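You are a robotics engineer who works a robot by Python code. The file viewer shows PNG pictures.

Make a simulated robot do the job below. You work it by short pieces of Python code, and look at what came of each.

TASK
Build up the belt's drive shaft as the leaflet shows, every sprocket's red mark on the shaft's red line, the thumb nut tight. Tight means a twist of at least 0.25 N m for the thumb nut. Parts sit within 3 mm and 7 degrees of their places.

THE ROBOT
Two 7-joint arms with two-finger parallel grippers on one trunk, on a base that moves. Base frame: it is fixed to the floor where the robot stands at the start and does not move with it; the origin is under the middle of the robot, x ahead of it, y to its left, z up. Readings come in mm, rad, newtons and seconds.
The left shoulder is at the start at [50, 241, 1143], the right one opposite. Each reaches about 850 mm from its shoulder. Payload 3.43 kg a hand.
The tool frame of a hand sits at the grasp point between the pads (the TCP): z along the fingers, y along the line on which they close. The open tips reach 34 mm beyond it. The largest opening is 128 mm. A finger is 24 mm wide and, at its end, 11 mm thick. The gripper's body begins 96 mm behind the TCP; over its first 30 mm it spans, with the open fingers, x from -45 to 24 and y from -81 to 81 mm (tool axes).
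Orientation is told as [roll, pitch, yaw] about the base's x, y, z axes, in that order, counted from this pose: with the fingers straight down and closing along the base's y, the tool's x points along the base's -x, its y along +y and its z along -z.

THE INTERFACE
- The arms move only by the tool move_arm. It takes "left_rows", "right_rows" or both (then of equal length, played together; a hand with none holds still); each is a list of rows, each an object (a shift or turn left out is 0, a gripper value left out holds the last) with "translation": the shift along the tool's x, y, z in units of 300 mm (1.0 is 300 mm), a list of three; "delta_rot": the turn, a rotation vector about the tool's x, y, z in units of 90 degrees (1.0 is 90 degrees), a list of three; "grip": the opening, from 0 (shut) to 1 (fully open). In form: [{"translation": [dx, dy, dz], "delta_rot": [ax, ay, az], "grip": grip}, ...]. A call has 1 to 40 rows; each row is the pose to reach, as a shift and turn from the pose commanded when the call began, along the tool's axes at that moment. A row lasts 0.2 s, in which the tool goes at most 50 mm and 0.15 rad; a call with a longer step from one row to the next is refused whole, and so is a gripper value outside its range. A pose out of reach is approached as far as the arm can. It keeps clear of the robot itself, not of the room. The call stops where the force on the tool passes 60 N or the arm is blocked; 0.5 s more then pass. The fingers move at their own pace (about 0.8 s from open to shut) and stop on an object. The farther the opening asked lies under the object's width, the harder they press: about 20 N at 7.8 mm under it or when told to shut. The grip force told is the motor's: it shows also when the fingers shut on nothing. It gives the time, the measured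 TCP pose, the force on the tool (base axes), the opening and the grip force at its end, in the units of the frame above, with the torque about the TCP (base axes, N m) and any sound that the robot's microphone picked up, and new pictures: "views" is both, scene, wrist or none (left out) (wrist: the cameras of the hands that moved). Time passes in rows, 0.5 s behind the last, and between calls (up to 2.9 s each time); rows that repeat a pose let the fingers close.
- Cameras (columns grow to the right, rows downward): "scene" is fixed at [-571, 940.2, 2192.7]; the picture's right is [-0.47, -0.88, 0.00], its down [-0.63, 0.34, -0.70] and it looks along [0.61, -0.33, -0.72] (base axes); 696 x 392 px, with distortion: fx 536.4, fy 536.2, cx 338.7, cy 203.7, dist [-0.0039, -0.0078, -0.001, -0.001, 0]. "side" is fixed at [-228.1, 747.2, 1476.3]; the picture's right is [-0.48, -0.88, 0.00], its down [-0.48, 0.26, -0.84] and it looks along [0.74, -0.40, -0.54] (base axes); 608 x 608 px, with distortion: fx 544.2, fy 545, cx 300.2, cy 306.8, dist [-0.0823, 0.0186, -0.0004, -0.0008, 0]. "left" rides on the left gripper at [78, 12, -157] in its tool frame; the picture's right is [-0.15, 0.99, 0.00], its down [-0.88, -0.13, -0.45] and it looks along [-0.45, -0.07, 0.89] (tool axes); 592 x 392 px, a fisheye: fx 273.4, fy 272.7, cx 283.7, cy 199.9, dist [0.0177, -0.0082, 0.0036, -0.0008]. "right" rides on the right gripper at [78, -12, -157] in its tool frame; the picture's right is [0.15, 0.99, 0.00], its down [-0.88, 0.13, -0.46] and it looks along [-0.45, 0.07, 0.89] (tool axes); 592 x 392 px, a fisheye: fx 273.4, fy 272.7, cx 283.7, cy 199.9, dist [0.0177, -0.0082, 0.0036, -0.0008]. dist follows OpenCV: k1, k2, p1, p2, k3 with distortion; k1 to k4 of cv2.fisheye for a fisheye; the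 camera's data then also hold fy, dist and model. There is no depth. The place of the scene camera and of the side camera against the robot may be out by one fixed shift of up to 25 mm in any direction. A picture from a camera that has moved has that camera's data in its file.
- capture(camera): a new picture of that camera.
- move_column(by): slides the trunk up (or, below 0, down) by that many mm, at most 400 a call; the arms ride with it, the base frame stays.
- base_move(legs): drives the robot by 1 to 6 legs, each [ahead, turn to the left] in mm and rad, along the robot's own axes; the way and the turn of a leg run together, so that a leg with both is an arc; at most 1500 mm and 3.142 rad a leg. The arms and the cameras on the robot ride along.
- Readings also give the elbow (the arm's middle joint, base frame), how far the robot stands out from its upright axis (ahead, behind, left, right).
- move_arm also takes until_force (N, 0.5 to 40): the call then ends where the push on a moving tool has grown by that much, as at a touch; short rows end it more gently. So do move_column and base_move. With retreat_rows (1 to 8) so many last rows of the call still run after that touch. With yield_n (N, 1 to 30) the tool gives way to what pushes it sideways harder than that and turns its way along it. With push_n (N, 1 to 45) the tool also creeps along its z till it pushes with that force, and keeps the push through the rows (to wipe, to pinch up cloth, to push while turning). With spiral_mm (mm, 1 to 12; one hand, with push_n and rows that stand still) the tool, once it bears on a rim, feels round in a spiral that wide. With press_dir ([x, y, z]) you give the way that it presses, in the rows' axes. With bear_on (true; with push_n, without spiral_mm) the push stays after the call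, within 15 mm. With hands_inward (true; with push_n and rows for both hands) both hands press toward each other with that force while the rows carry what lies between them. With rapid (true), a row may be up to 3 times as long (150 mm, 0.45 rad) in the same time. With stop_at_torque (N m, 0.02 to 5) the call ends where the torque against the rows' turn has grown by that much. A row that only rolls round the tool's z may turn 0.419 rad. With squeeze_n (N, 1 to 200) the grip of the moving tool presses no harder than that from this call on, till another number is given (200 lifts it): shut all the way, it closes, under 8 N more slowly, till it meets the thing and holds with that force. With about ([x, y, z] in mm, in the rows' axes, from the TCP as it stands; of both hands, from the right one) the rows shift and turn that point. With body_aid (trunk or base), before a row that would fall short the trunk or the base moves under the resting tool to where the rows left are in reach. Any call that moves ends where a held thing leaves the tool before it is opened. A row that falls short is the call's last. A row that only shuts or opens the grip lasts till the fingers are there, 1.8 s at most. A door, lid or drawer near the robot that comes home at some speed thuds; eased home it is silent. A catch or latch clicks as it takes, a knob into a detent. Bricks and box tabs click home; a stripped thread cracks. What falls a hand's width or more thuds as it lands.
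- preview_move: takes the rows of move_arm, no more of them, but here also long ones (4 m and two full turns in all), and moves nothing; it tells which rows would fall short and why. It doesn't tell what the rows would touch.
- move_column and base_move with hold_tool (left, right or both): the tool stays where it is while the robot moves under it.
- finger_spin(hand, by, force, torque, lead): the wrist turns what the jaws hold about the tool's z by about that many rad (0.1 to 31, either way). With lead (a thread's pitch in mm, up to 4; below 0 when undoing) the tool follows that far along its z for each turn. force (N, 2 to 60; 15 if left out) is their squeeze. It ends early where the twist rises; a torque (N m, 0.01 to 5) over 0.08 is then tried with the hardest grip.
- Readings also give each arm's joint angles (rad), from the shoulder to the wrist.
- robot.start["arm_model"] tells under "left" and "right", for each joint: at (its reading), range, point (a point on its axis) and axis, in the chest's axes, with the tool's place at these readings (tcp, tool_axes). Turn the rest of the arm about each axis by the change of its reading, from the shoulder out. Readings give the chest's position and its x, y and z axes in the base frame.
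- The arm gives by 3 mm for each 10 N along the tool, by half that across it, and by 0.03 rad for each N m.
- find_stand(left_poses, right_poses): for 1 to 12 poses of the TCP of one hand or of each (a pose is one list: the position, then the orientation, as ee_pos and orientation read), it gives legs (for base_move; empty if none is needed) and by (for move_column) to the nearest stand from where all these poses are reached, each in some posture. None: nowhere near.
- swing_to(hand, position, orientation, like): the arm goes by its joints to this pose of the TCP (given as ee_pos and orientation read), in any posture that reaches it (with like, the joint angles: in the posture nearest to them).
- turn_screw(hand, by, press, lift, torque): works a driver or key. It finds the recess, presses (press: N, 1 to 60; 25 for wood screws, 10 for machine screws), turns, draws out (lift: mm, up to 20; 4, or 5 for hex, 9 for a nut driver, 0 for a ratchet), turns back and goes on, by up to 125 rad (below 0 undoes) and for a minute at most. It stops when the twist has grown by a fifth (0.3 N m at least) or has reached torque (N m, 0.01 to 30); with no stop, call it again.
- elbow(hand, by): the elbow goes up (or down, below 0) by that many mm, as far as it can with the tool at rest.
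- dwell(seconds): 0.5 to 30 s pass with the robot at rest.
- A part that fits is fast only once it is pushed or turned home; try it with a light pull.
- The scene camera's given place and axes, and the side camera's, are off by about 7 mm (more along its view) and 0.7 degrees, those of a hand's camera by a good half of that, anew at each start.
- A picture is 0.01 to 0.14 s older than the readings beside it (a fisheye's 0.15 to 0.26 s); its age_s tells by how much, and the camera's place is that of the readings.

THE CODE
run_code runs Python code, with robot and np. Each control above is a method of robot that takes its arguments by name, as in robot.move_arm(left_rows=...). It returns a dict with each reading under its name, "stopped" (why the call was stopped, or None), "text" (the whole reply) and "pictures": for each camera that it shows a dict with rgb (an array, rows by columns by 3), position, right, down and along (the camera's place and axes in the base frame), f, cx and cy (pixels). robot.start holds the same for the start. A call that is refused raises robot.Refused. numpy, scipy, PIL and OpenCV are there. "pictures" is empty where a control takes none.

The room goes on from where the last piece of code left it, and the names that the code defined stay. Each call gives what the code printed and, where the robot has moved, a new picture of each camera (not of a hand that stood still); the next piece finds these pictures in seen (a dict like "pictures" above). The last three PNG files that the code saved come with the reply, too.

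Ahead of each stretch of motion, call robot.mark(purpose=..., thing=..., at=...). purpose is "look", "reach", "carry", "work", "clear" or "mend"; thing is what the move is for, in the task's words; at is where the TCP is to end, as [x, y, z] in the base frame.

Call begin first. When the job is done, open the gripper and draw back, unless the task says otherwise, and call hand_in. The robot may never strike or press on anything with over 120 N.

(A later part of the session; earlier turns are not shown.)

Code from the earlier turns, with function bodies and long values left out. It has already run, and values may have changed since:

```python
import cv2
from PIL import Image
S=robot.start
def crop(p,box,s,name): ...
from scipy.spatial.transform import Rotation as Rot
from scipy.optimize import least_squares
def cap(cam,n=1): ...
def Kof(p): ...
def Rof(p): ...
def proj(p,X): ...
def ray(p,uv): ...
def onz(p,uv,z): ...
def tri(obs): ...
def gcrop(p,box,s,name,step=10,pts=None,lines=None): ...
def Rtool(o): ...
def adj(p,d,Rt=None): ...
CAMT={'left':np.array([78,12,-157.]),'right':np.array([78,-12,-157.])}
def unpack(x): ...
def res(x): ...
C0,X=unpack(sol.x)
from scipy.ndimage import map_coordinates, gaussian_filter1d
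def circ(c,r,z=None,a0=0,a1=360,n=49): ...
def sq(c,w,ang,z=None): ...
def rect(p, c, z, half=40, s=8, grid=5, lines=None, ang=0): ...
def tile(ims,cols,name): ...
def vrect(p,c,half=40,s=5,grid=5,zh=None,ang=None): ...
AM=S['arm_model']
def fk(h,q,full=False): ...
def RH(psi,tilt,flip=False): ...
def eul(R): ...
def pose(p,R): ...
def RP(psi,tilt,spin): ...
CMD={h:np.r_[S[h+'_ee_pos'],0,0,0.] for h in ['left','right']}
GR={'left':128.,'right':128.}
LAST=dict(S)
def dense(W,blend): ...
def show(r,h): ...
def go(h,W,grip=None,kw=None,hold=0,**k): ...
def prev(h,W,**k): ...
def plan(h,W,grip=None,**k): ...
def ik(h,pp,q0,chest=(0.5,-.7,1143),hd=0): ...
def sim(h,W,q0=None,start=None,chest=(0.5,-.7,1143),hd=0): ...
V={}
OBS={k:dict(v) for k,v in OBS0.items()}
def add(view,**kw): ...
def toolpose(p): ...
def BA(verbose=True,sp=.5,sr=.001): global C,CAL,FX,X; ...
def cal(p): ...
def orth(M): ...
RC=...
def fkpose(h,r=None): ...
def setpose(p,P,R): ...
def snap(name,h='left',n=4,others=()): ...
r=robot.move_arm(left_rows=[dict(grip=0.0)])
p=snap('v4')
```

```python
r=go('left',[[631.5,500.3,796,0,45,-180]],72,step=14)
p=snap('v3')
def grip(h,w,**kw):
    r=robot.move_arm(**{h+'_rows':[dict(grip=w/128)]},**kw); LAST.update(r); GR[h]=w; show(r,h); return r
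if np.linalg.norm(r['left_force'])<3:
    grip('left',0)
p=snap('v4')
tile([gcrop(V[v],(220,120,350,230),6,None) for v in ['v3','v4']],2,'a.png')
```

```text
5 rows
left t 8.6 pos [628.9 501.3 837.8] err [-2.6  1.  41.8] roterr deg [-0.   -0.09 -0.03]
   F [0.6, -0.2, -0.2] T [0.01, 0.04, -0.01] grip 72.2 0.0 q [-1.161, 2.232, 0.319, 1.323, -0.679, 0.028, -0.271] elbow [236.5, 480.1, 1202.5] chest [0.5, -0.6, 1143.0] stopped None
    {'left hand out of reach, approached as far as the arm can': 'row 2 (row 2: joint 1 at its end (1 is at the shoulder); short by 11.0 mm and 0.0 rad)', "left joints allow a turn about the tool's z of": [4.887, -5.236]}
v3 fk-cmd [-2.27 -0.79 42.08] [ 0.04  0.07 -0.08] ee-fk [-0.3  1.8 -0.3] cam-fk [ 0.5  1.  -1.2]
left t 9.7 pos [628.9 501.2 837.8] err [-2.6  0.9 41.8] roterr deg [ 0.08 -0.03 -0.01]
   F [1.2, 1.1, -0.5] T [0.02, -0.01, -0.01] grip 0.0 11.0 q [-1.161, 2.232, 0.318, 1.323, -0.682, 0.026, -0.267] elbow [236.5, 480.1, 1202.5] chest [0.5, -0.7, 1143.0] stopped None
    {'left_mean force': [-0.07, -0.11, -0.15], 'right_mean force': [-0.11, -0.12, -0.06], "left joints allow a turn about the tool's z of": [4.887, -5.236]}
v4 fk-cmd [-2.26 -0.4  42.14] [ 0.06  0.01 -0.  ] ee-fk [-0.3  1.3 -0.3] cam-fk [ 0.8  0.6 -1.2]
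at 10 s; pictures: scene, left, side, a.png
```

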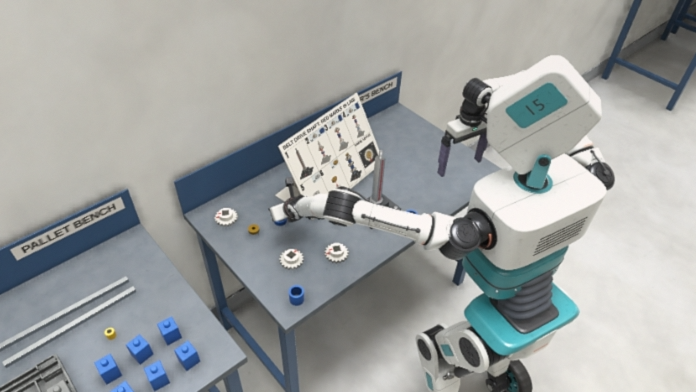

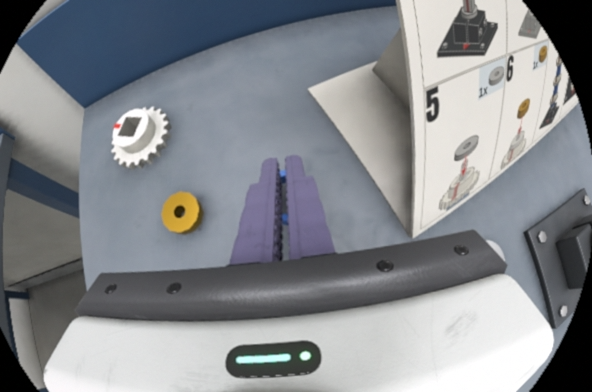

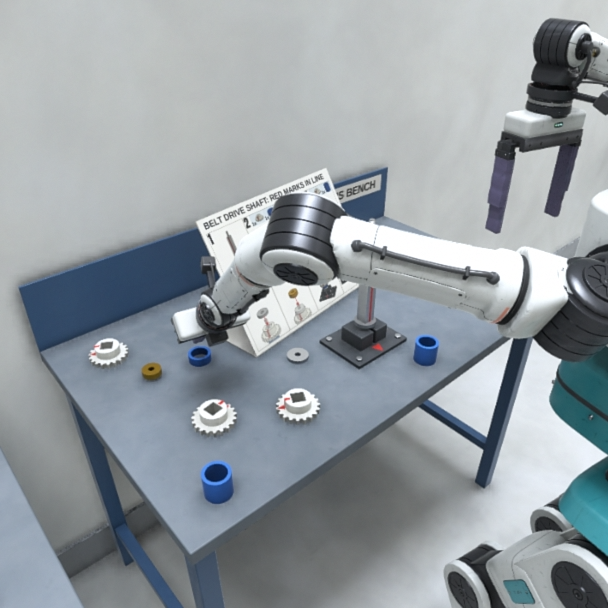

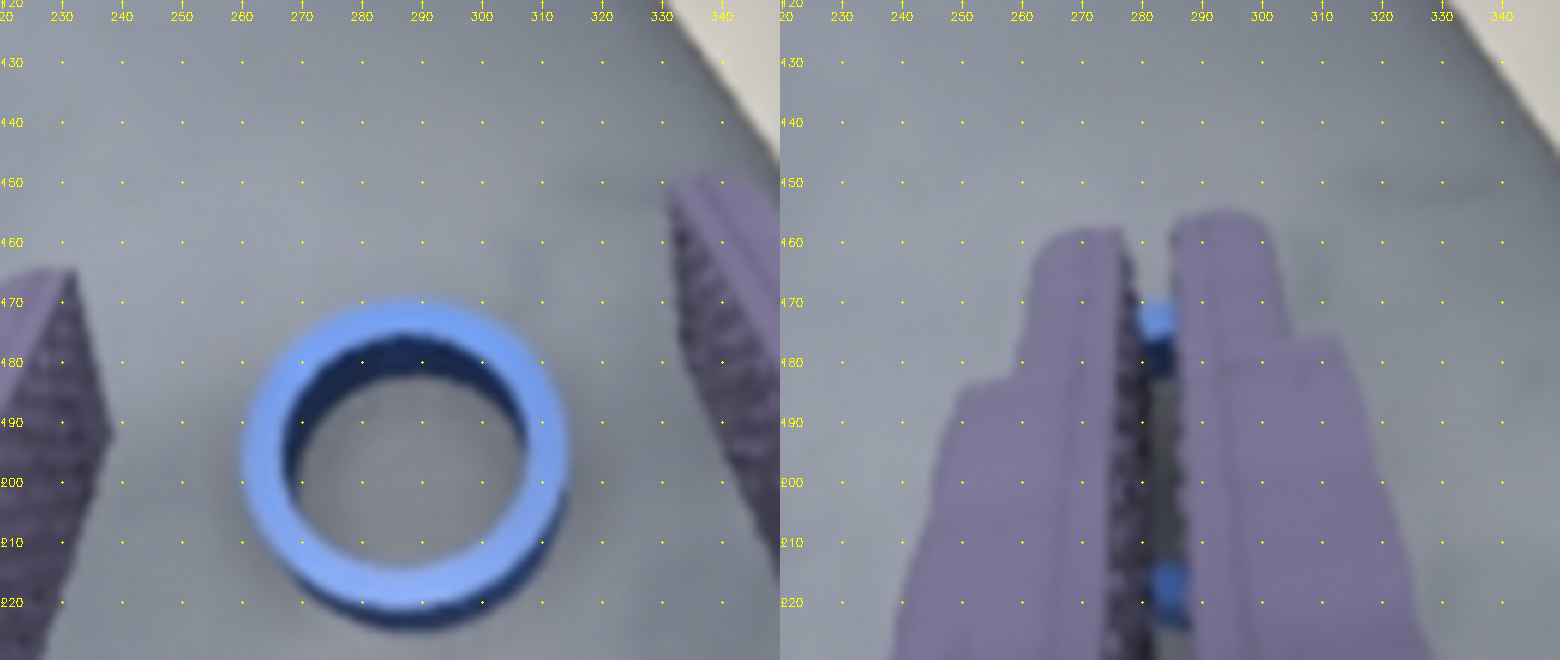

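```python
P,R=fkpose('left'); CMD['left'][:3]=P-[.5,-.7,.5]
def swivel(h,pp,chest=(0.5,-.7,1143),hd=0,q0=None,n=70):
    # walk the self-motion both ways
    q=np.array(q0,float)
    for i in range(6): q=ik(h,pp,q,chest,hd)
    rg=np.array(AM[h]['range']); out=[]
    for sg in (1,-1):
        qq=q.copy(); pn=None; L=[]
        for i in range(n):
            P,R=fk(h,qq); J=[]
            for j in range(7):
                a,b=fk(h,qq+1e-5*np.eye(7)[j]); J.append(np.r_[(a-P)/300,Rot.from_matrix(b@R.T).as_rotvec()]/1e-5)
            nv=np.linalg.svd(np.array(J).T)[2][-1]
            nv=nv*(np.sign(nv@pn) if pn is not None else sg*np.sign(nv[2])); pn=nv
            qq=ik(h,pp,qq+.12*nv,chest,hd); L.append(qq)
        out=L[::-1]+out if sg==-1 else L
    out=np.array(out); m=np.minimum(out-rg[:,0],rg[:,1]-out)
    return out,m
keys={'spS':([631,500,796,0,45,-180],[-1.33,2.17,0.52,1.31,-1.2,0.2,.2]),
'top':([525,182,1100,-51,45,-180],[-1.13,2.05,1.47,1.88,-1.22,1.,-0.1]),
'bot':([525,182,855,-51,45,-180],[-1.03,2.4,0.39,1.91,-1.2,0.2,0]),
'k2':([455,527,805,50,45,-180],[-1.2,1.9,.7,1.98,-2.68,1.21,1.94]),
'spB':([301,590,820,0,45,-180],[0,2,0,2.02,-1.87,0.52,0.5])}
import time; t0=time.time()
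for zc in (1143,1060,980):
    for k,(pp,q0) in keys.items():
        o,m=swivel('left',pp,(0.5,-.7,zc),0,q0,n=25); mm=m[:,[0,1,2,4,5,6]].min(1); i=mm.argmax(); print(zc,k,mm[i].round(2),o[i].round(2))
print(time.time()-t0)
```

```text
1143 spS -0.2 [-1.35  2.22  0.47  1.24  0.88  0.01 -1.88]
1143 top 0.42 [-0.71  2.15  0.88  1.86 -0.94  0.76 -0.28]
1143 bot 0.09 [-1.06  2.4   0.41  1.87  0.87  0.08 -2.28]
1143 k2 0.17 [-0.98  2.32  0.01  1.94 -2.61  0.88  2.56]
1143 spB -27.32 [ 25.89   0.2   -4.56   1.88  -9.43 -29.33 -26.85]
1060 spS 0.17 [-0.99  2.36  0.07  1.37  0.9   0.09 -1.68]
1060 top 0.39 [-0.72  2.18  1.11  1.71 -0.91  1.   -0.23]
1060 bot 0.28 [-0.86  2.28  0.5   1.94 -0.8   0.23 -0.57]
1060 k2 0.45 [-0.61  2.09  0.02  2.06 -2.42  1.01  2.12]
1060 spB -16.5 [-0.66 -3.93  1.99  4.56  1.56 11.51 19.5 ]
980 spS 0.36 [-0.78  2.21  0.23  1.42 -0.99  0.27  0.04]
980 top 0.31 [-0.81  2.26  1.42  1.5  -0.95  1.26 -0.18]
980 bot 0.37 [-0.74  2.2   0.64  1.94 -0.93  0.48 -0.37]
980 k2 0.63 [-0.28  1.94  0.04  2.1  -2.23  1.2   1.76]
980 spB -23.85 [ 18.92 -11.96  26.42   2.02  10.44   2.07  -6.84]
7.321655750274658
at 10 s; pictures: none, as the robot has not moved
```

```python
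robot.mark(purpose='mend',thing='short spacer',at=[631.5,500.3,796])
r=robot.move_column(by=-140,hold_tool='left'); LAST.update(r); show(r,'left'); print(r['right_ee_pos'])
CMD['right'][2]-=140
p=snap('v5')
rows,Q=plan('left',[[631.5,500.3,796,0,45,-180]],step=14); print(robot.preview_move(left_rows=rows)['text'])
prev('left',[[631.5,500.3,796,0,45,-180],[600,480,950,0,45,-180],[525,182,1110,-51,45,-180],[525,182,855,-51,45,-180]],blend=1)
```

```text
left t 12.3 pos [629.8 499.4 837.9] err [ 1.1 -1.2  0.3] roterr deg [ 0.08 -0.03 -0.12]
   F [-0.5, -0.4, -0.4] T [0.03, 0.0, 0.0] grip 0.0 11.5 q [-0.7, 2.307, 0.077, 1.431, -0.621, 0.241, -0.222] elbow [199.0, 468.9, 1151.1] chest [0.5, -0.1, 1003.2] stopped None
[302.5, 37.5, 998.7]
v5 fk-cmd [ 0.69 -0.47  1.47] [ 0.02 -0.06 -0.03] ee-fk [ 0.4 -0.7 -1.2] cam-fk [ 0.5  0.4 -0.5]
every row is in reach
8 every row is in reach
at 12 s; pictures: scene, right, side
```

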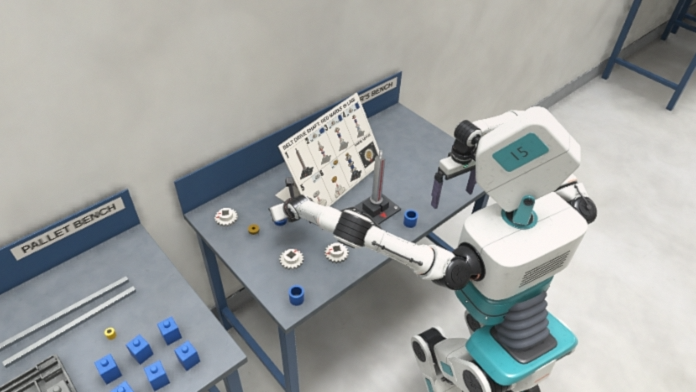

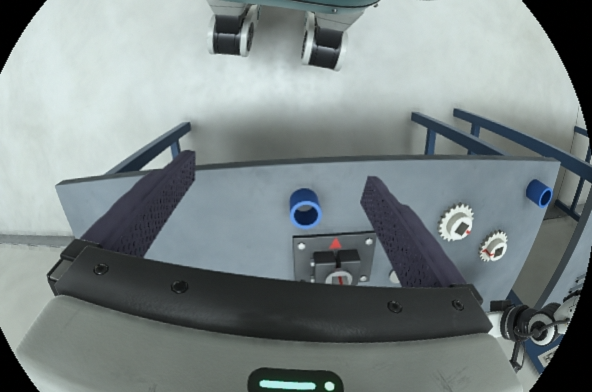

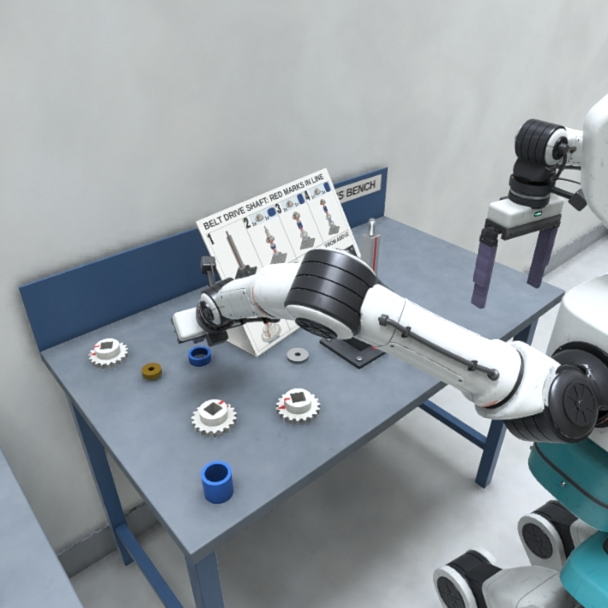

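```python
p=snap('r1','right',others=['side'])
gcrop(p,(280,180,410,295),8,'a.png')
gcrop(p,(430,170,560,270),8,'b.png')
gcrop(V['r1_side'],(345,205,400,275),12,'c.png')
```

```text
r1 fk-cmd [ 0.37 -0.58 -0.32] [-0.02 -0.05  0.1 ] ee-fk [-0.2  0.1  0.2] cam-fk [ 1.1  1.1 -2.2]
at 12 s; pictures: a.png, b.png, c.png
```

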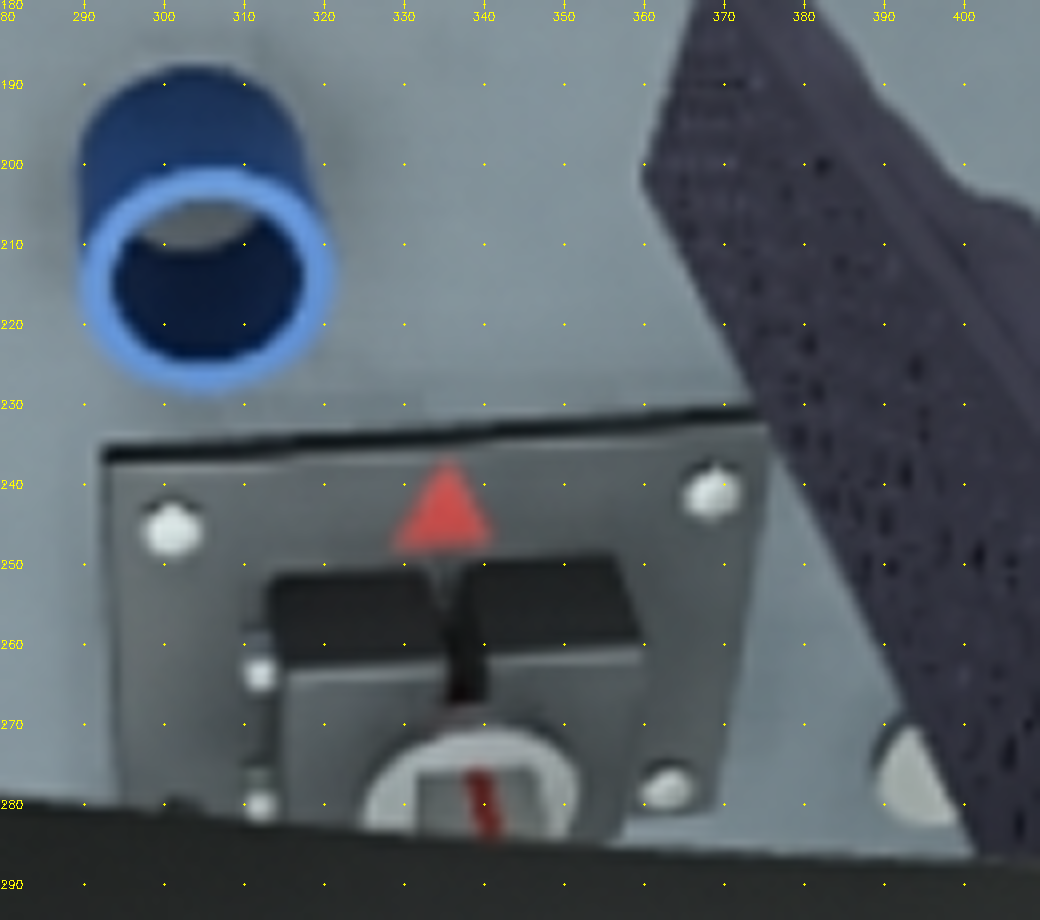

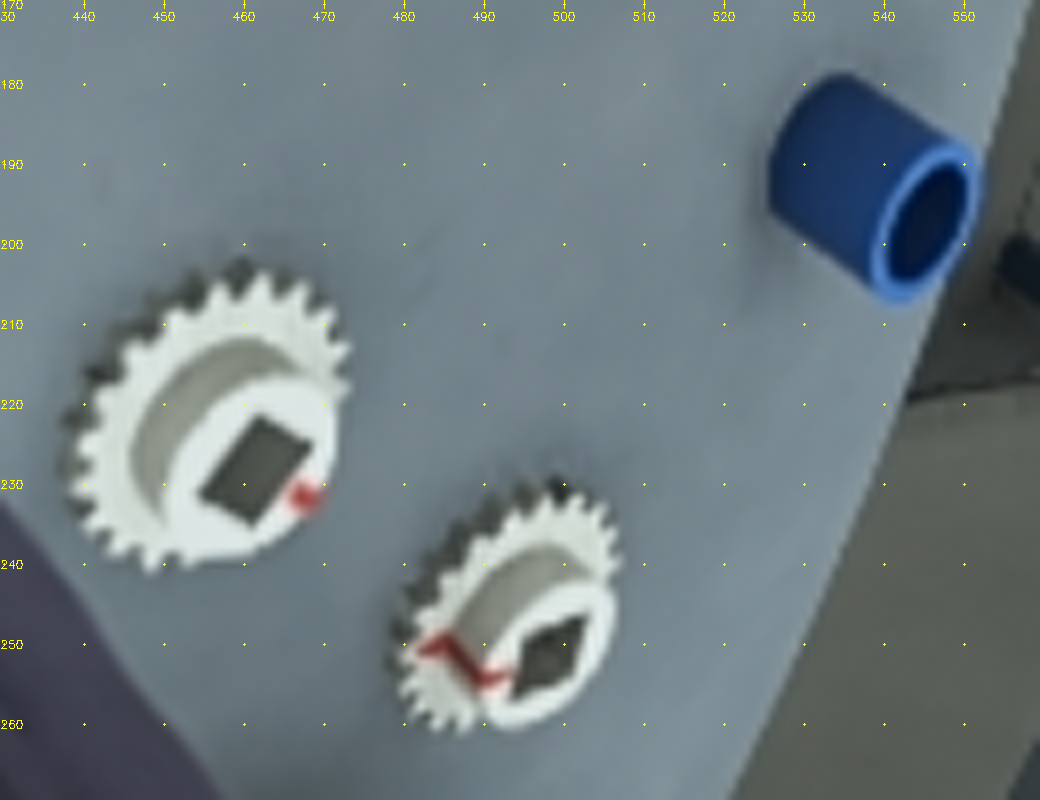

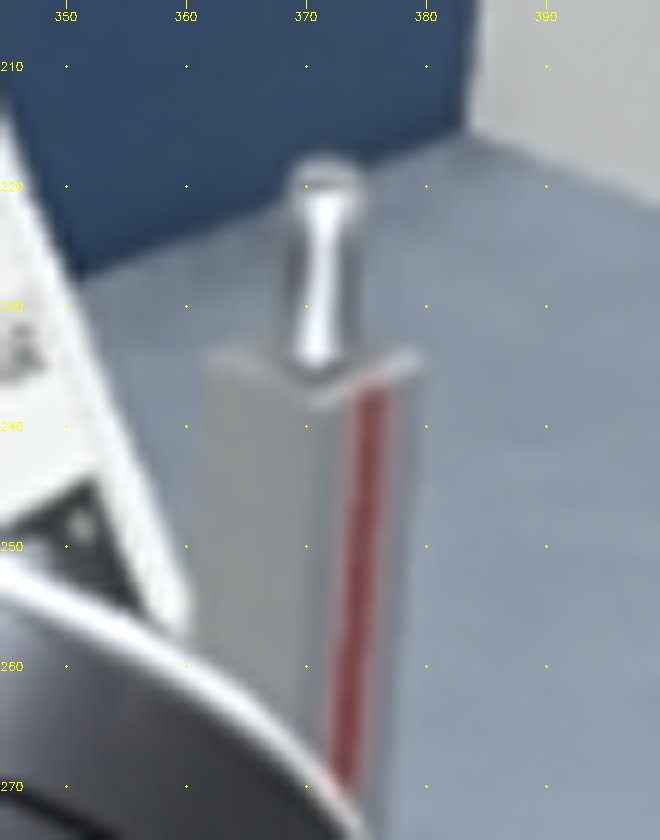

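```python
add('r1',spA=(305.5,214.5),b2=(301,245.8),b1=(368.5,241.2),b3=(362.7,278.1),arrow=(335.4,236),pc2=(292.3,237.8),k1=(461.5,228.2),k2=(498,251.7),spB=(545.4,197.2))
add('side',stud=(371.5,219.2)); add('v1',stud=(573.8,97.8)); add('scene',stud=(380.7,150.3))
BA(sp=.6,sr=.0012)
cen=np.mean([X[k] for k in ['b1','b2','b3','b4']],0); print(cen)
v=X['b1']-X['b2']+X['b3']-X['b4']; print(np.degrees(np.arctan2(v[1],v[0])),np.linalg.norm(v)/2)
v=X['b3']-X['b1']+X['b4']-X['b2']; print(np.degrees(np.arctan2(v[1],v[0])),np.linalg.norm(v)/2)
tile([vrect(q,[cen[0],cen[1],920],40,4,10,150) for q in [dict(C['side'],rgb=V['r1_side']['rgb']),C['side'],C['v1'],C['r1']]],4,'c.png')
p=C['v2']; L=[proj(p,circ(X['spS'],r,X['spS'][2]-d)) for r in(18,23.5) for d in (0,18)]
gcrop(p,(250,160,325,235),10,'a.png',0,lines=L)
```

```text
left rms 0.24 [] [ 0.2404 -0.2005  0.1341 -0.0004 -0.0008  0.0019]
r1 rms 0.13 [] [-0.2483  0.0219  0.1184 -0.      0.0005 -0.0001]
right rms 0.24 [] [ 0.2947  0.1558 -0.1264  0.0003 -0.0008 -0.    ]
scene rms 0.16 [] 
side rms 0.34 [('pc3', array([-0.2, -0.9])), ('lf2', array([-0.8, -0.2])), ('stud', array([0.1, 1.4]))] 
v1 rms 0.2 [] [-0.0185 -0.285  -0.2679 -0.     -0.0005 -0.0004]
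v2 rms 0.13 [] [ 0.3276  0.2376  0.0915 -0.      0.0004 -0.0012]
fing left [[-0.4, 0.0], [0.8, -0.6], [-0.1, 0.1], [0.0, 0.1]]
fing right [[0.2, 0.2], [0.0, 0.1], [0.0, -0.3], [-0.2, -0.1]]
fing v1 [[-0.5, 0.1], [-0.2, 0.1], [-0.4, -0.0], [0.5, 0.6]]
cal {'left': array([-1.699 ,  5.1107,  1.2491, -0.0016, -0.0086, -0.0018]), 'right': array([ 1.6519,  0.2222,  4.0615,  0.0022, -0.0067,  0.0007])} [0.421  0.5742 1.7069 0.0018 0.0016 0.0017] [-10.6   -1.48  -9.64   1.22  -0.13  -0.29]
b1 [477.1 218.3 774.1] [0.9 0.6 1.9]
b2 [502.2 101.3 774.1] [1.  0.7 1.9]
b3 [565.3 237.  774. ] [1.  0.6 1.9]
b4 [590.  119.3 774.1] [1.1 0.8 1.9]
wash [556.9 318.  768.4] [1.7 0.8 2.4]
spA [422.   91.2 805.1] [1.  0.6 1.9]
spB [316.1 589.8 805.1] [1.  1.  1.9]
k1 [419.2 392.1 790.8] [0.9 0.7 1.9]
k2 [465.5 538.3 790.8] [1.1 0.8 1.9]
k3 [749.4 665.1 790.8] [1.4 1.  1.9]
nut [645.6 601.4 778.3] [1.2 0.8 2. ]
spS [647.  499.6 779.6] [1.1 0.6 2.1]
arrow [477.2 157.2 769.2] [1.  0.6 1.9]
pc1 [459.7 229.5 769.1] [1.  0.7 1.9]
pc2 [490.9  84.7 769.1] [1.  0.7 1.9]
pc3 [576.2 254.1 769.1] [1.  0.6 1.9]
lf1 [595.2 393.5 764.2] [1.3 0.7 2.3]
lf2 [773.2 464.4 764.4] [2.3 0.7 2.8]
stud [ 535.4  167.1 1042.5] [1.3 1.4 1.9]
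[533.66094754 168.98863963 774.06464261]
101.95316607884409 119.91199124409887
11.764923571289811 89.88809738640623
at 12 s; pictures: c.png, a.png
```

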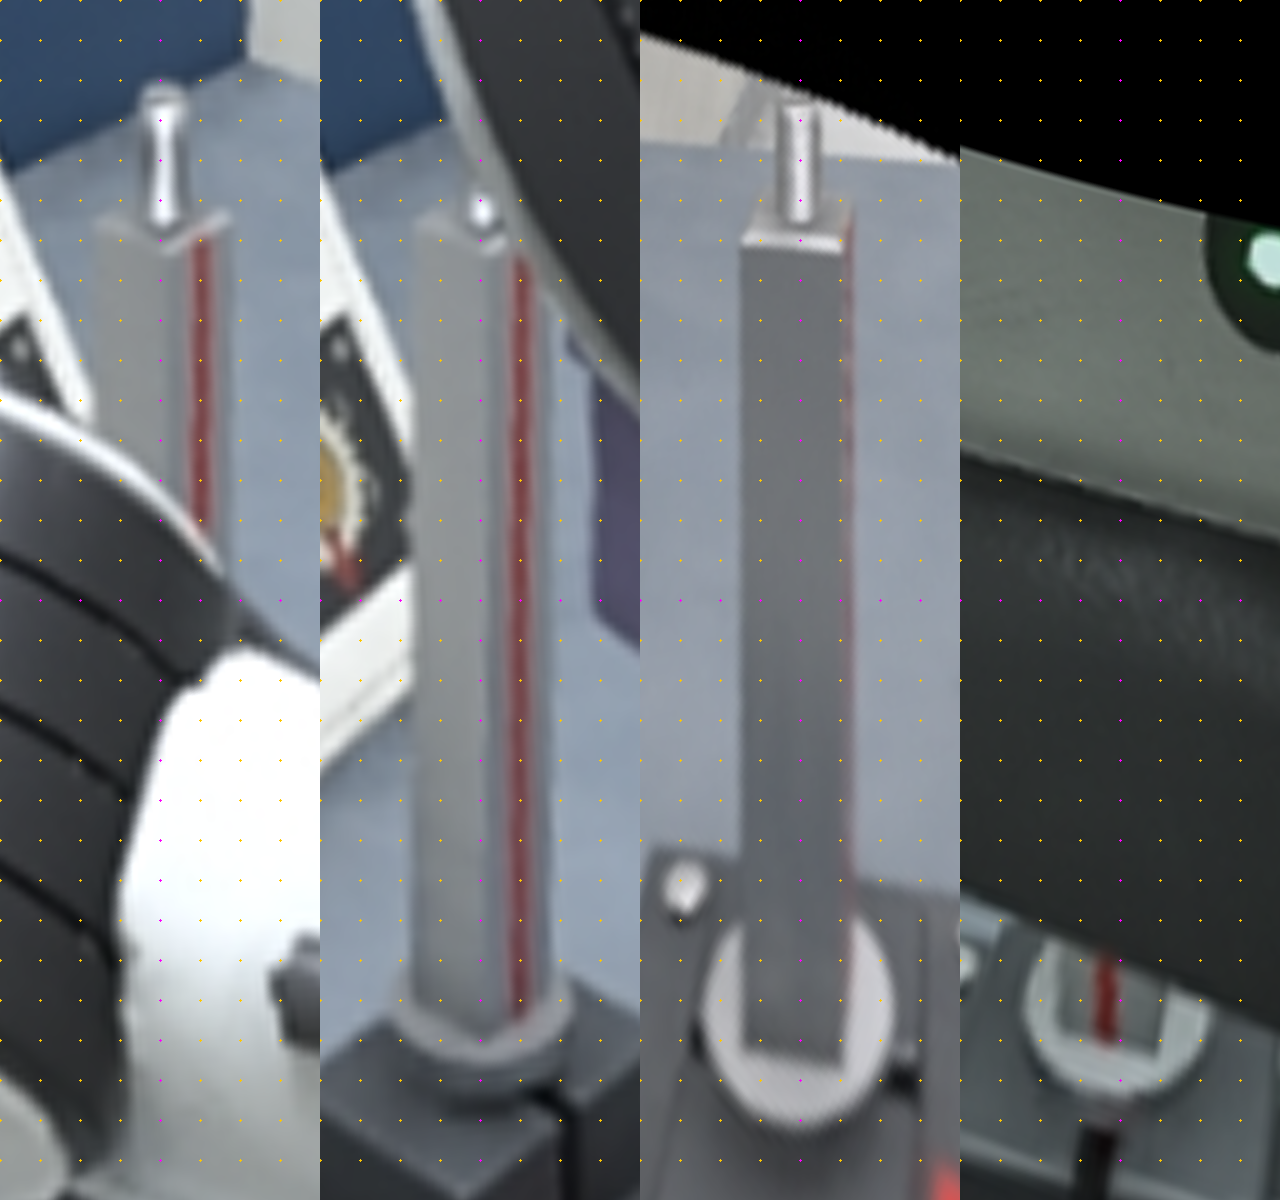

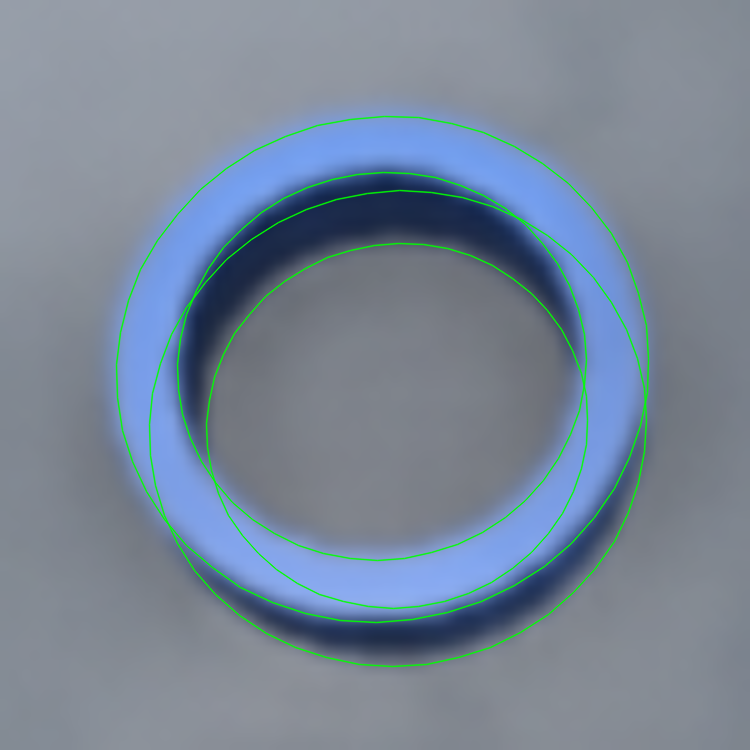

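```python
del OBS['stud']; del X['stud']
def sync(h):
    P,R=fkpose(h); CMD[h][:3]=P
def go(h,W,grip=None,kw=None,hold=0,pre=None,**k):
    rows,Q=plan(h,W,grip,**k); rows=(pre or [])+rows+[rows[-1]]*hold
    t=robot.preview_move(**{h+'_rows':rows})['text']
    if 'every row is in reach' not in t: raise RuntimeError(t)
    r=robot.move_arm(**{h+'_rows':rows},**(kw or {}))
    CMD[h]=Q[-1].copy()
    if grip is not None: GR[h]=grip
    LAST.update(r); print(len(rows),'rows'); show(r,h); print('   fk-cmd',(fkpose(h)[0]-CMD[h][:3]).round(2)); return r
def arrived(h,tol=2.5,f=3): return np.linalg.norm(fkpose(h)[0]-CMD[h][:3])<tol and np.linalg.norm(LAST[h+'_force'])<f
sync('left')
robot.mark(purpose='reach',thing='short spacer',at=[631.5,499.7,797])
GR['left']=68
r=go('left',[[631.5,499.7,797,0,45,-180]],68,step=14,pre=[dict(grip=68/128)])
p=snap('v3')
if arrived('left'):
    grip('left',0)
p=snap('v4')
tile([gcrop(V[v],(220,120,350,230),6,None) for v in ['v3','v4']],2,'a.png')
```

```text
6 rows
left t 14.7 pos [632.3 500.  796. ] err [ 0.8  0.3 -1. ] roterr deg [ 0.08 -0.03 -0.01]
   F [0.1, -0.3, 0.1] T [0.0, 0.01, -0.02] grip 67.6 0.0 q [-0.826, 2.288, 0.126, 1.412, -0.625, 0.162, -0.239] elbow [216.1, 473.2, 1128.4] chest [0.6, -0.1, 1003.2] stopped None
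    {"left joints allow a turn about the tool's z of": [3.316, -4.712]}
   fk-cmd [ 0.61 -0.33 -0.91]
v3 fk-cmd [ 0.61 -0.33 -0.91] [ 0.03 -0.04 -0.05] ee-fk [ 0.2  0.6 -0.1] cam-fk [-0.5  1.6  0.6]
left t 16.1 pos [631.1 500.8 795.5] err [-0.4  1.1 -1.5] roterr deg [-0.04  0.02  0.05]
   F [-0.7, -1.1, -0.7] T [0.0, -0.01, -0.02] grip 45.8 20.5 q [-0.827, 2.288, 0.127, 1.41, -0.623, 0.164, -0.239] elbow [216.1, 473.2, 1128.4] chest [0.6, -0.1, 1003.2] stopped None
    {'left_mean force': [0.11, -0.07, 0.11], 'right_mean force': [0.07, -0.03, 0.05], "left joints allow a turn about the tool's z of": [3.316, -4.712]}
v4 fk-cmd [ 0.78 -0.07 -0.86] [-0.05 -0.    0.04] ee-fk [-1.2  1.2 -0.6] cam-fk [-0.4  1.5  0.8]
at 16 s; pictures: scene, left, side, a.png
```

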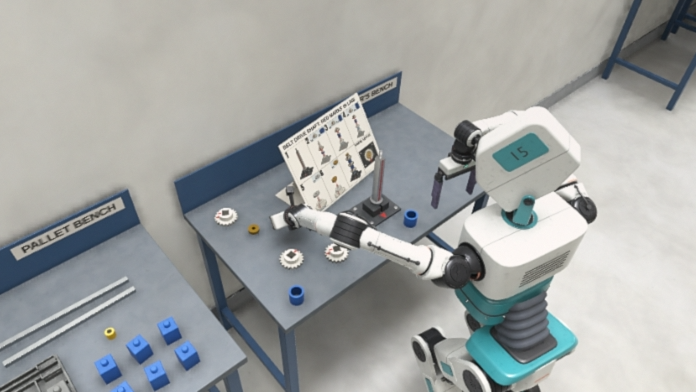

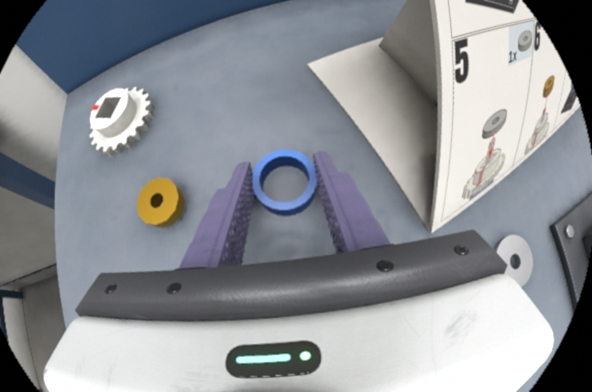

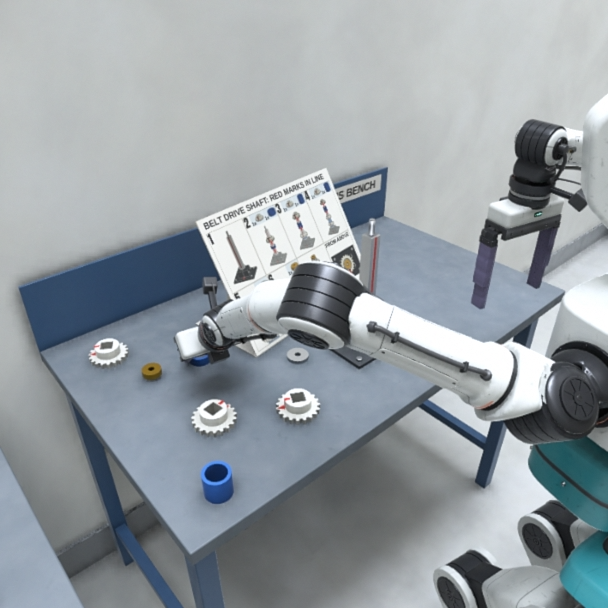

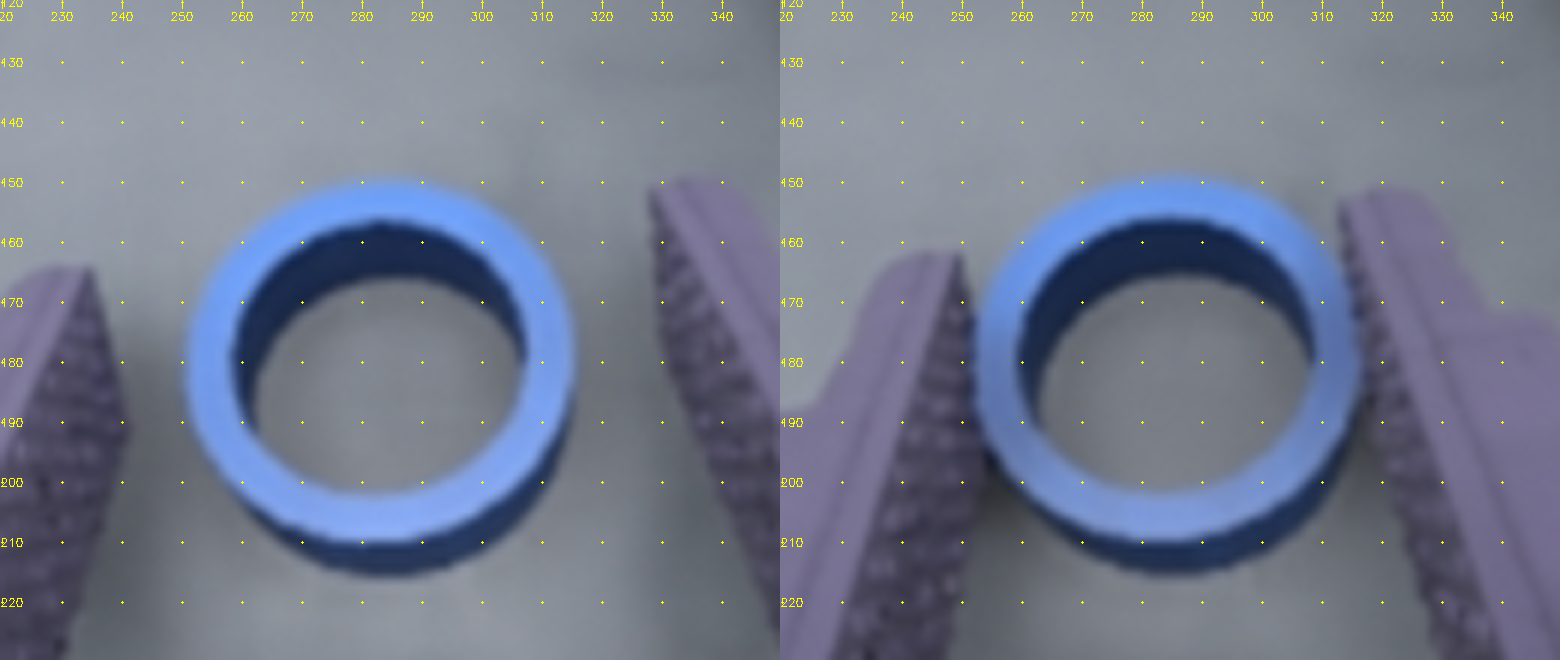

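```python
robot.mark(purpose='carry',thing='short spacer',at=[524.3,180.7,852])
r=go('left',[[618,497,900,0,45,-180],[489.7,223.4,1091,-51,45,-180]],blend=60)
p=snap('v6',others=['side'])
q=cal(p)
gcrop(p,(210,90,370,270),7,'a.png',10,pts=proj(q,[X[k] for k in X]+[[cen[0],cen[1],1045]]),lines=[proj(q,sq(cen,25,11.85,1012))])
print({k:proj(q,X[k])[0].round(1).tolist() for k in X})
```

```text
13 rows
left t 19.2 pos [ 488.9  222.4 1091.7] err [-0.8 -1.   0.7] roterr deg [-0.04  0.18  0.38]
   F [-0.2, 0.6, -0.7] T [-0.02, 0.02, -0.02] grip 44.9 18.8 q [-0.183, 2.321, 0.494, 1.695, -0.417, 0.976, -0.56] elbow [108.3, 459.8, 1215.6] chest [0.6, -0.1, 1003.2] stopped None
    {"left joints allow a turn about the tool's z of": [2.793, -3.84]}
   fk-cmd [-0.5  -1.21 -0.85]
v6 fk-cmd [-0.5  -1.21 -0.85] [-0.12  0.28  0.33] ee-fk [-0.3  0.2  1.6] cam-fk [-0.  -0.7  0.2]
{'b1': [307.0, 252.3], 'b2': [328.7, 191.5], 'b3': [259.9, 234.9], 'b4': [283.9, 176.6], 'wash': [239.5, 274.8], 'spA': [372.4, 203.7], 'spB': [266.9, 463.4], 'k1': [279.6, 354.4], 'k2': [213.1, 399.0], 'k3': [84.5, 345.3], 'nut': [130.0, 358.4], 'spS': [151.1, 322.1], 'arrow': [324.8, 224.0], 'pc1': [311.9, 263.1], 'pc2': [338.1, 188.2], 'pc3': [250.3, 240.0], 'lf1': [202.0, 295.8], 'lf2': [123.4, 269.7]}
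at 19 s; pictures: scene, left, side, a.png
```

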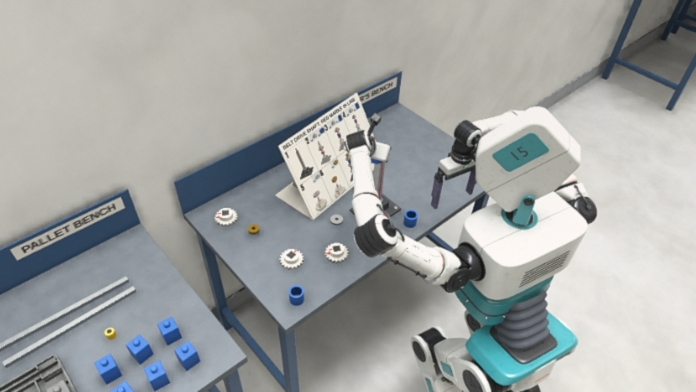

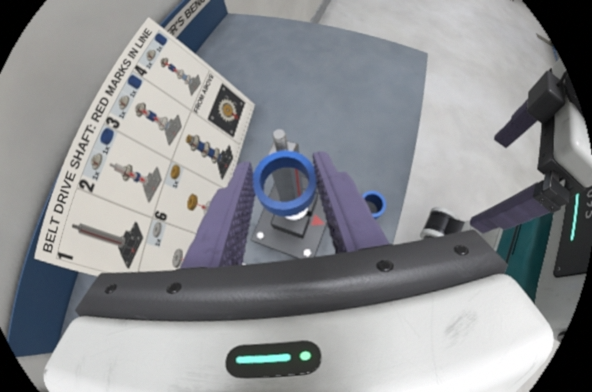

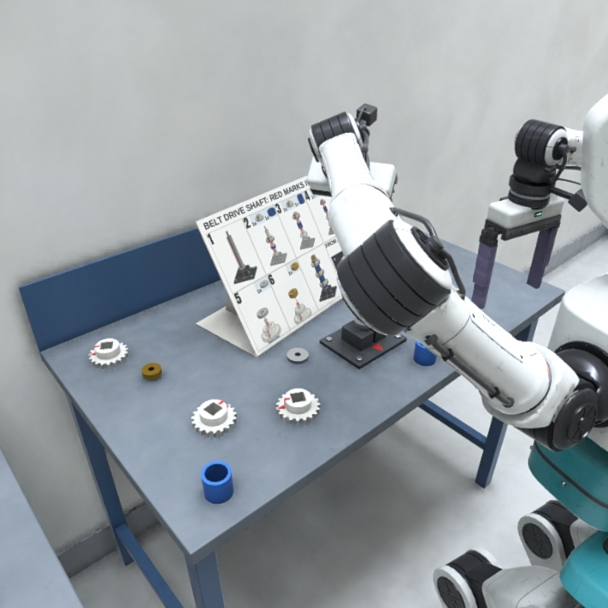

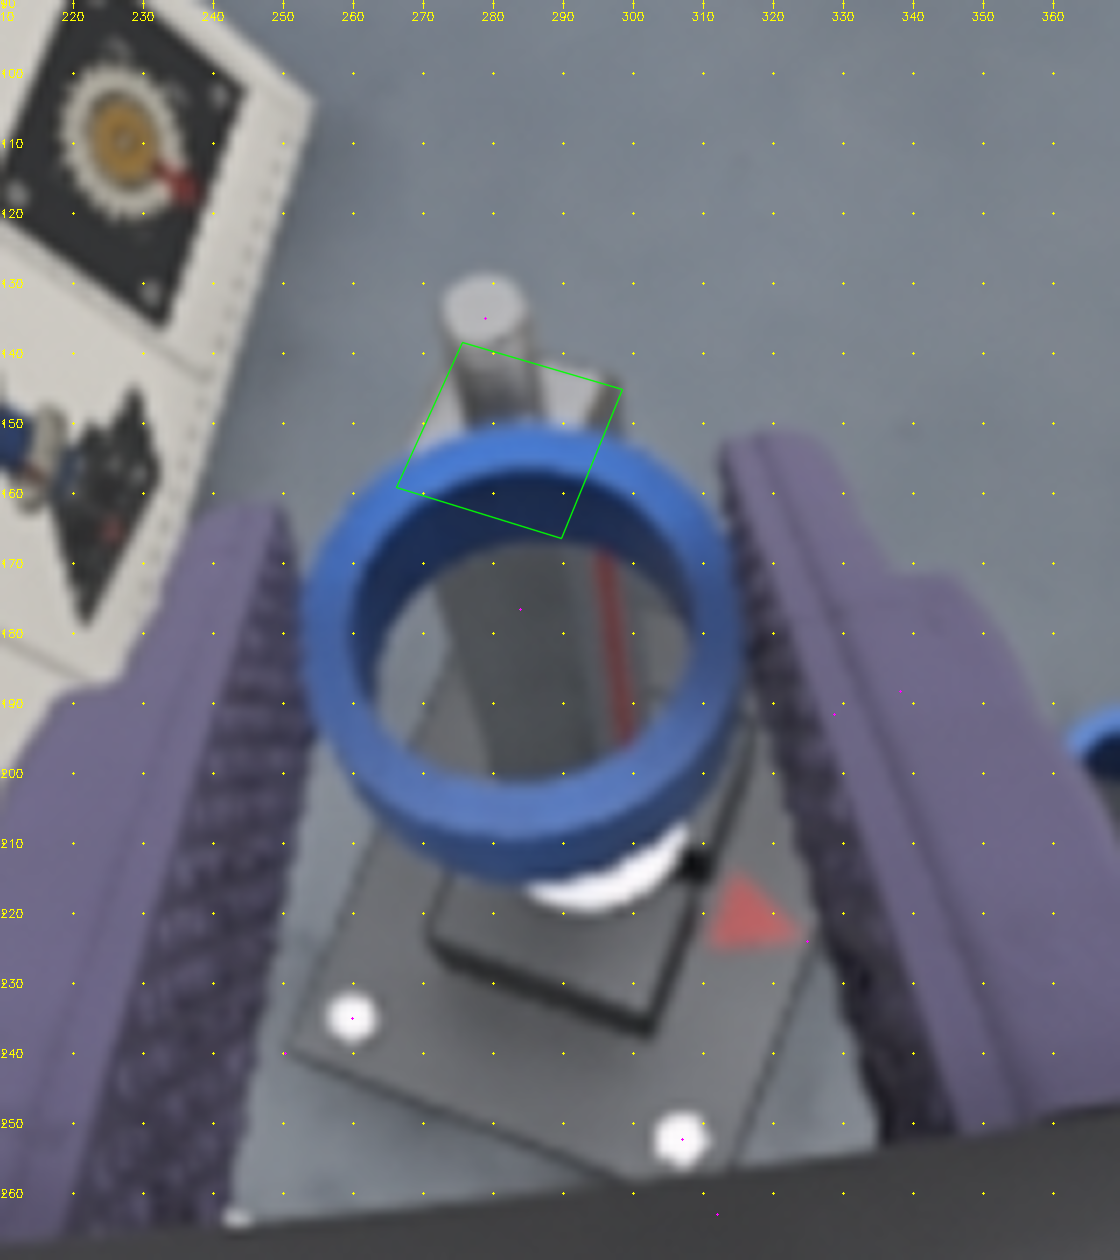

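```python
def edges(p,curves,rng=2.5,minmag=4):
    im=cv2.cvtColor(p['rgb'],cv2.COLOR_RGB2YCrCb).astype(float); out=[]
    s=np.arange(-rng-1.5,rng+1.51,.1)
    for c in curves:
        uv=proj(p,c); t=np.gradient(uv,axis=0); t/=np.linalg.norm(t,axis=1)[:,None]; n=np.c_[t[:,1],-t[:,0]]
        G=uv[:,None]+n[:,None]*s[None,:,None]
        pr=map_coordinates(im[...,0],[G[...,1],G[...,0]],order=3,mode='nearest')
        g=np.abs(gaussian_filter1d(pr,5,axis=1,order=1))*10; g[:,np.abs(s)>rng]=0
        i=g.argmax(1); m=g.max(1); ok=(m>minmag)&(np.abs(s[i])<rng-.15)
        out.append((uv+n*s[i][:,None],n,ok))
    return out
def efit(ps,model,x0,sig,rngs=(3,2,1.5),minmag=4,name=None,box=None,sc=10):
    ps=ps if isinstance(ps,list) else [ps]; x0=np.array(x0,float); x=x0.copy(); sig=np.array(sig,float)
    for rng in rngs:
        E=[edges(p,model(x,p),rng,minmag) for p in ps]
        def res(x):
            r=[(((proj(p,c)-e)*n).sum(1)*ok)/.3 for p,Ep in zip(ps,E) for c,(e,n,ok) in zip(model(x,p),Ep)]
            return np.concatenate(r+[(x-x0)/sig])
        sol=least_squares(res,x,loss='cauchy' if 0 else 'soft_l1',x_scale='jac'); x=sol.x
    n=sum(ok.sum() for Ep in E for _,_,ok in Ep); print('fit',x.round(2),'n',n,'rms px',(.3*np.sqrt((sol.fun[:-len(x)]**2).sum()/n)).round(2))
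    if name:
        ims=[]
        for p,Ep in zip(ps,E):
            L=[proj(p,c) for c in model(x,p)]; A=np.vstack(L); b=box or (*(A.min(0)-12),*(A.max(0)+12))
            ims.append(gcrop(p,b,sc,None,0,pts=np.vstack([e[ok] for e,n,ok in Ep]),lines=L))
        tile(ims,len(ims),name)
    return x
def vang(p,c): d=np.array(c[:2])-p['position'][:2]; return np.degrees(np.arctan2(d[1],d[0]))
def ringm(x,p):
    c=x[:3]; ri,ro,h=x[3:6]; a=vang(p,c)
    return [circ(c,ri),circ(c,ri,c[2]-h,a-60,a+60,15),circ(c,ro,c[2]-h,a+130,a+230,15),circ(c,ro,None,a+130,a+230,15)]
for v in ['v2','v3','v4']:
    x=efit(cal(V[v]),ringm,[*X['spS'],18.2,24,17],[3,3,.01,1,1,2])
    if v!='v4': add(v,spS=tuple(proj(cal(V[v]),x[:3])[0]))
t4,R4=toolpose(V['v4']); inh=R4.T@(x[:3]-t4); print(inh)
t6,R6=toolpose(V['v6']); x=efit(cal(V['v6']),ringm,[*(t6+R6@inh),18.2,24,17],[3,3,.01,1,1,2],name='a.png'); print(R6.T@(x[:3]-t6))
tile([gcrop(V['v3'],(85,80,195,235),6,None),gcrop(V['v3'],(485,180,592,300),6,None)],2,'b.png')
# leaflet rectified
o=np.array([595,393.5,765]); 
e=onz(cal(V['v6']),(254.5,103.5),765)[0]-o; tl=tri([(C['side'],(196,221)),(cal(V['v6']),(35,259))])[0]; print(e,tl)
U,W_=np.meshgrid(np.linspace(0,1,1300),np.linspace(1,0,950)); PP=o+U.reshape(-1,1)*e+W_.reshape(-1,1)*(tl-o)
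uv=proj(cal(V['v6']),PP).reshape(950,1300,2).astype(np.float32); Image.fromarray(cv2.remap(V['v6']['rgb'],uv[...,0],uv[...,1],cv2.INTER_CUBIC)).save('c.png')
```

```text
fit [647.55 500.08 779.57  17.79  23.37  15.96] n 94 rms px 0.15
fit [647.18 500.   779.57  17.69  23.17  16.44] n 94 rms px 0.15
fit [647.67 499.41 779.57  17.82  23.37  16.62] n 94 rms px 0.15
[-0.84263872  0.21310371 22.59513641]
fit [ 498.58  210.16 1073.55   17.46   23.03   18.23] n 90 rms px 0.26
[-0.91627217  0.28296384 22.522245  ]
[ 153.61317044 -394.1612175     0.        ] [ 731.58886822  447.13489556 1026.60868683]
at 19 s; pictures: a.png, b.png, c.png
```

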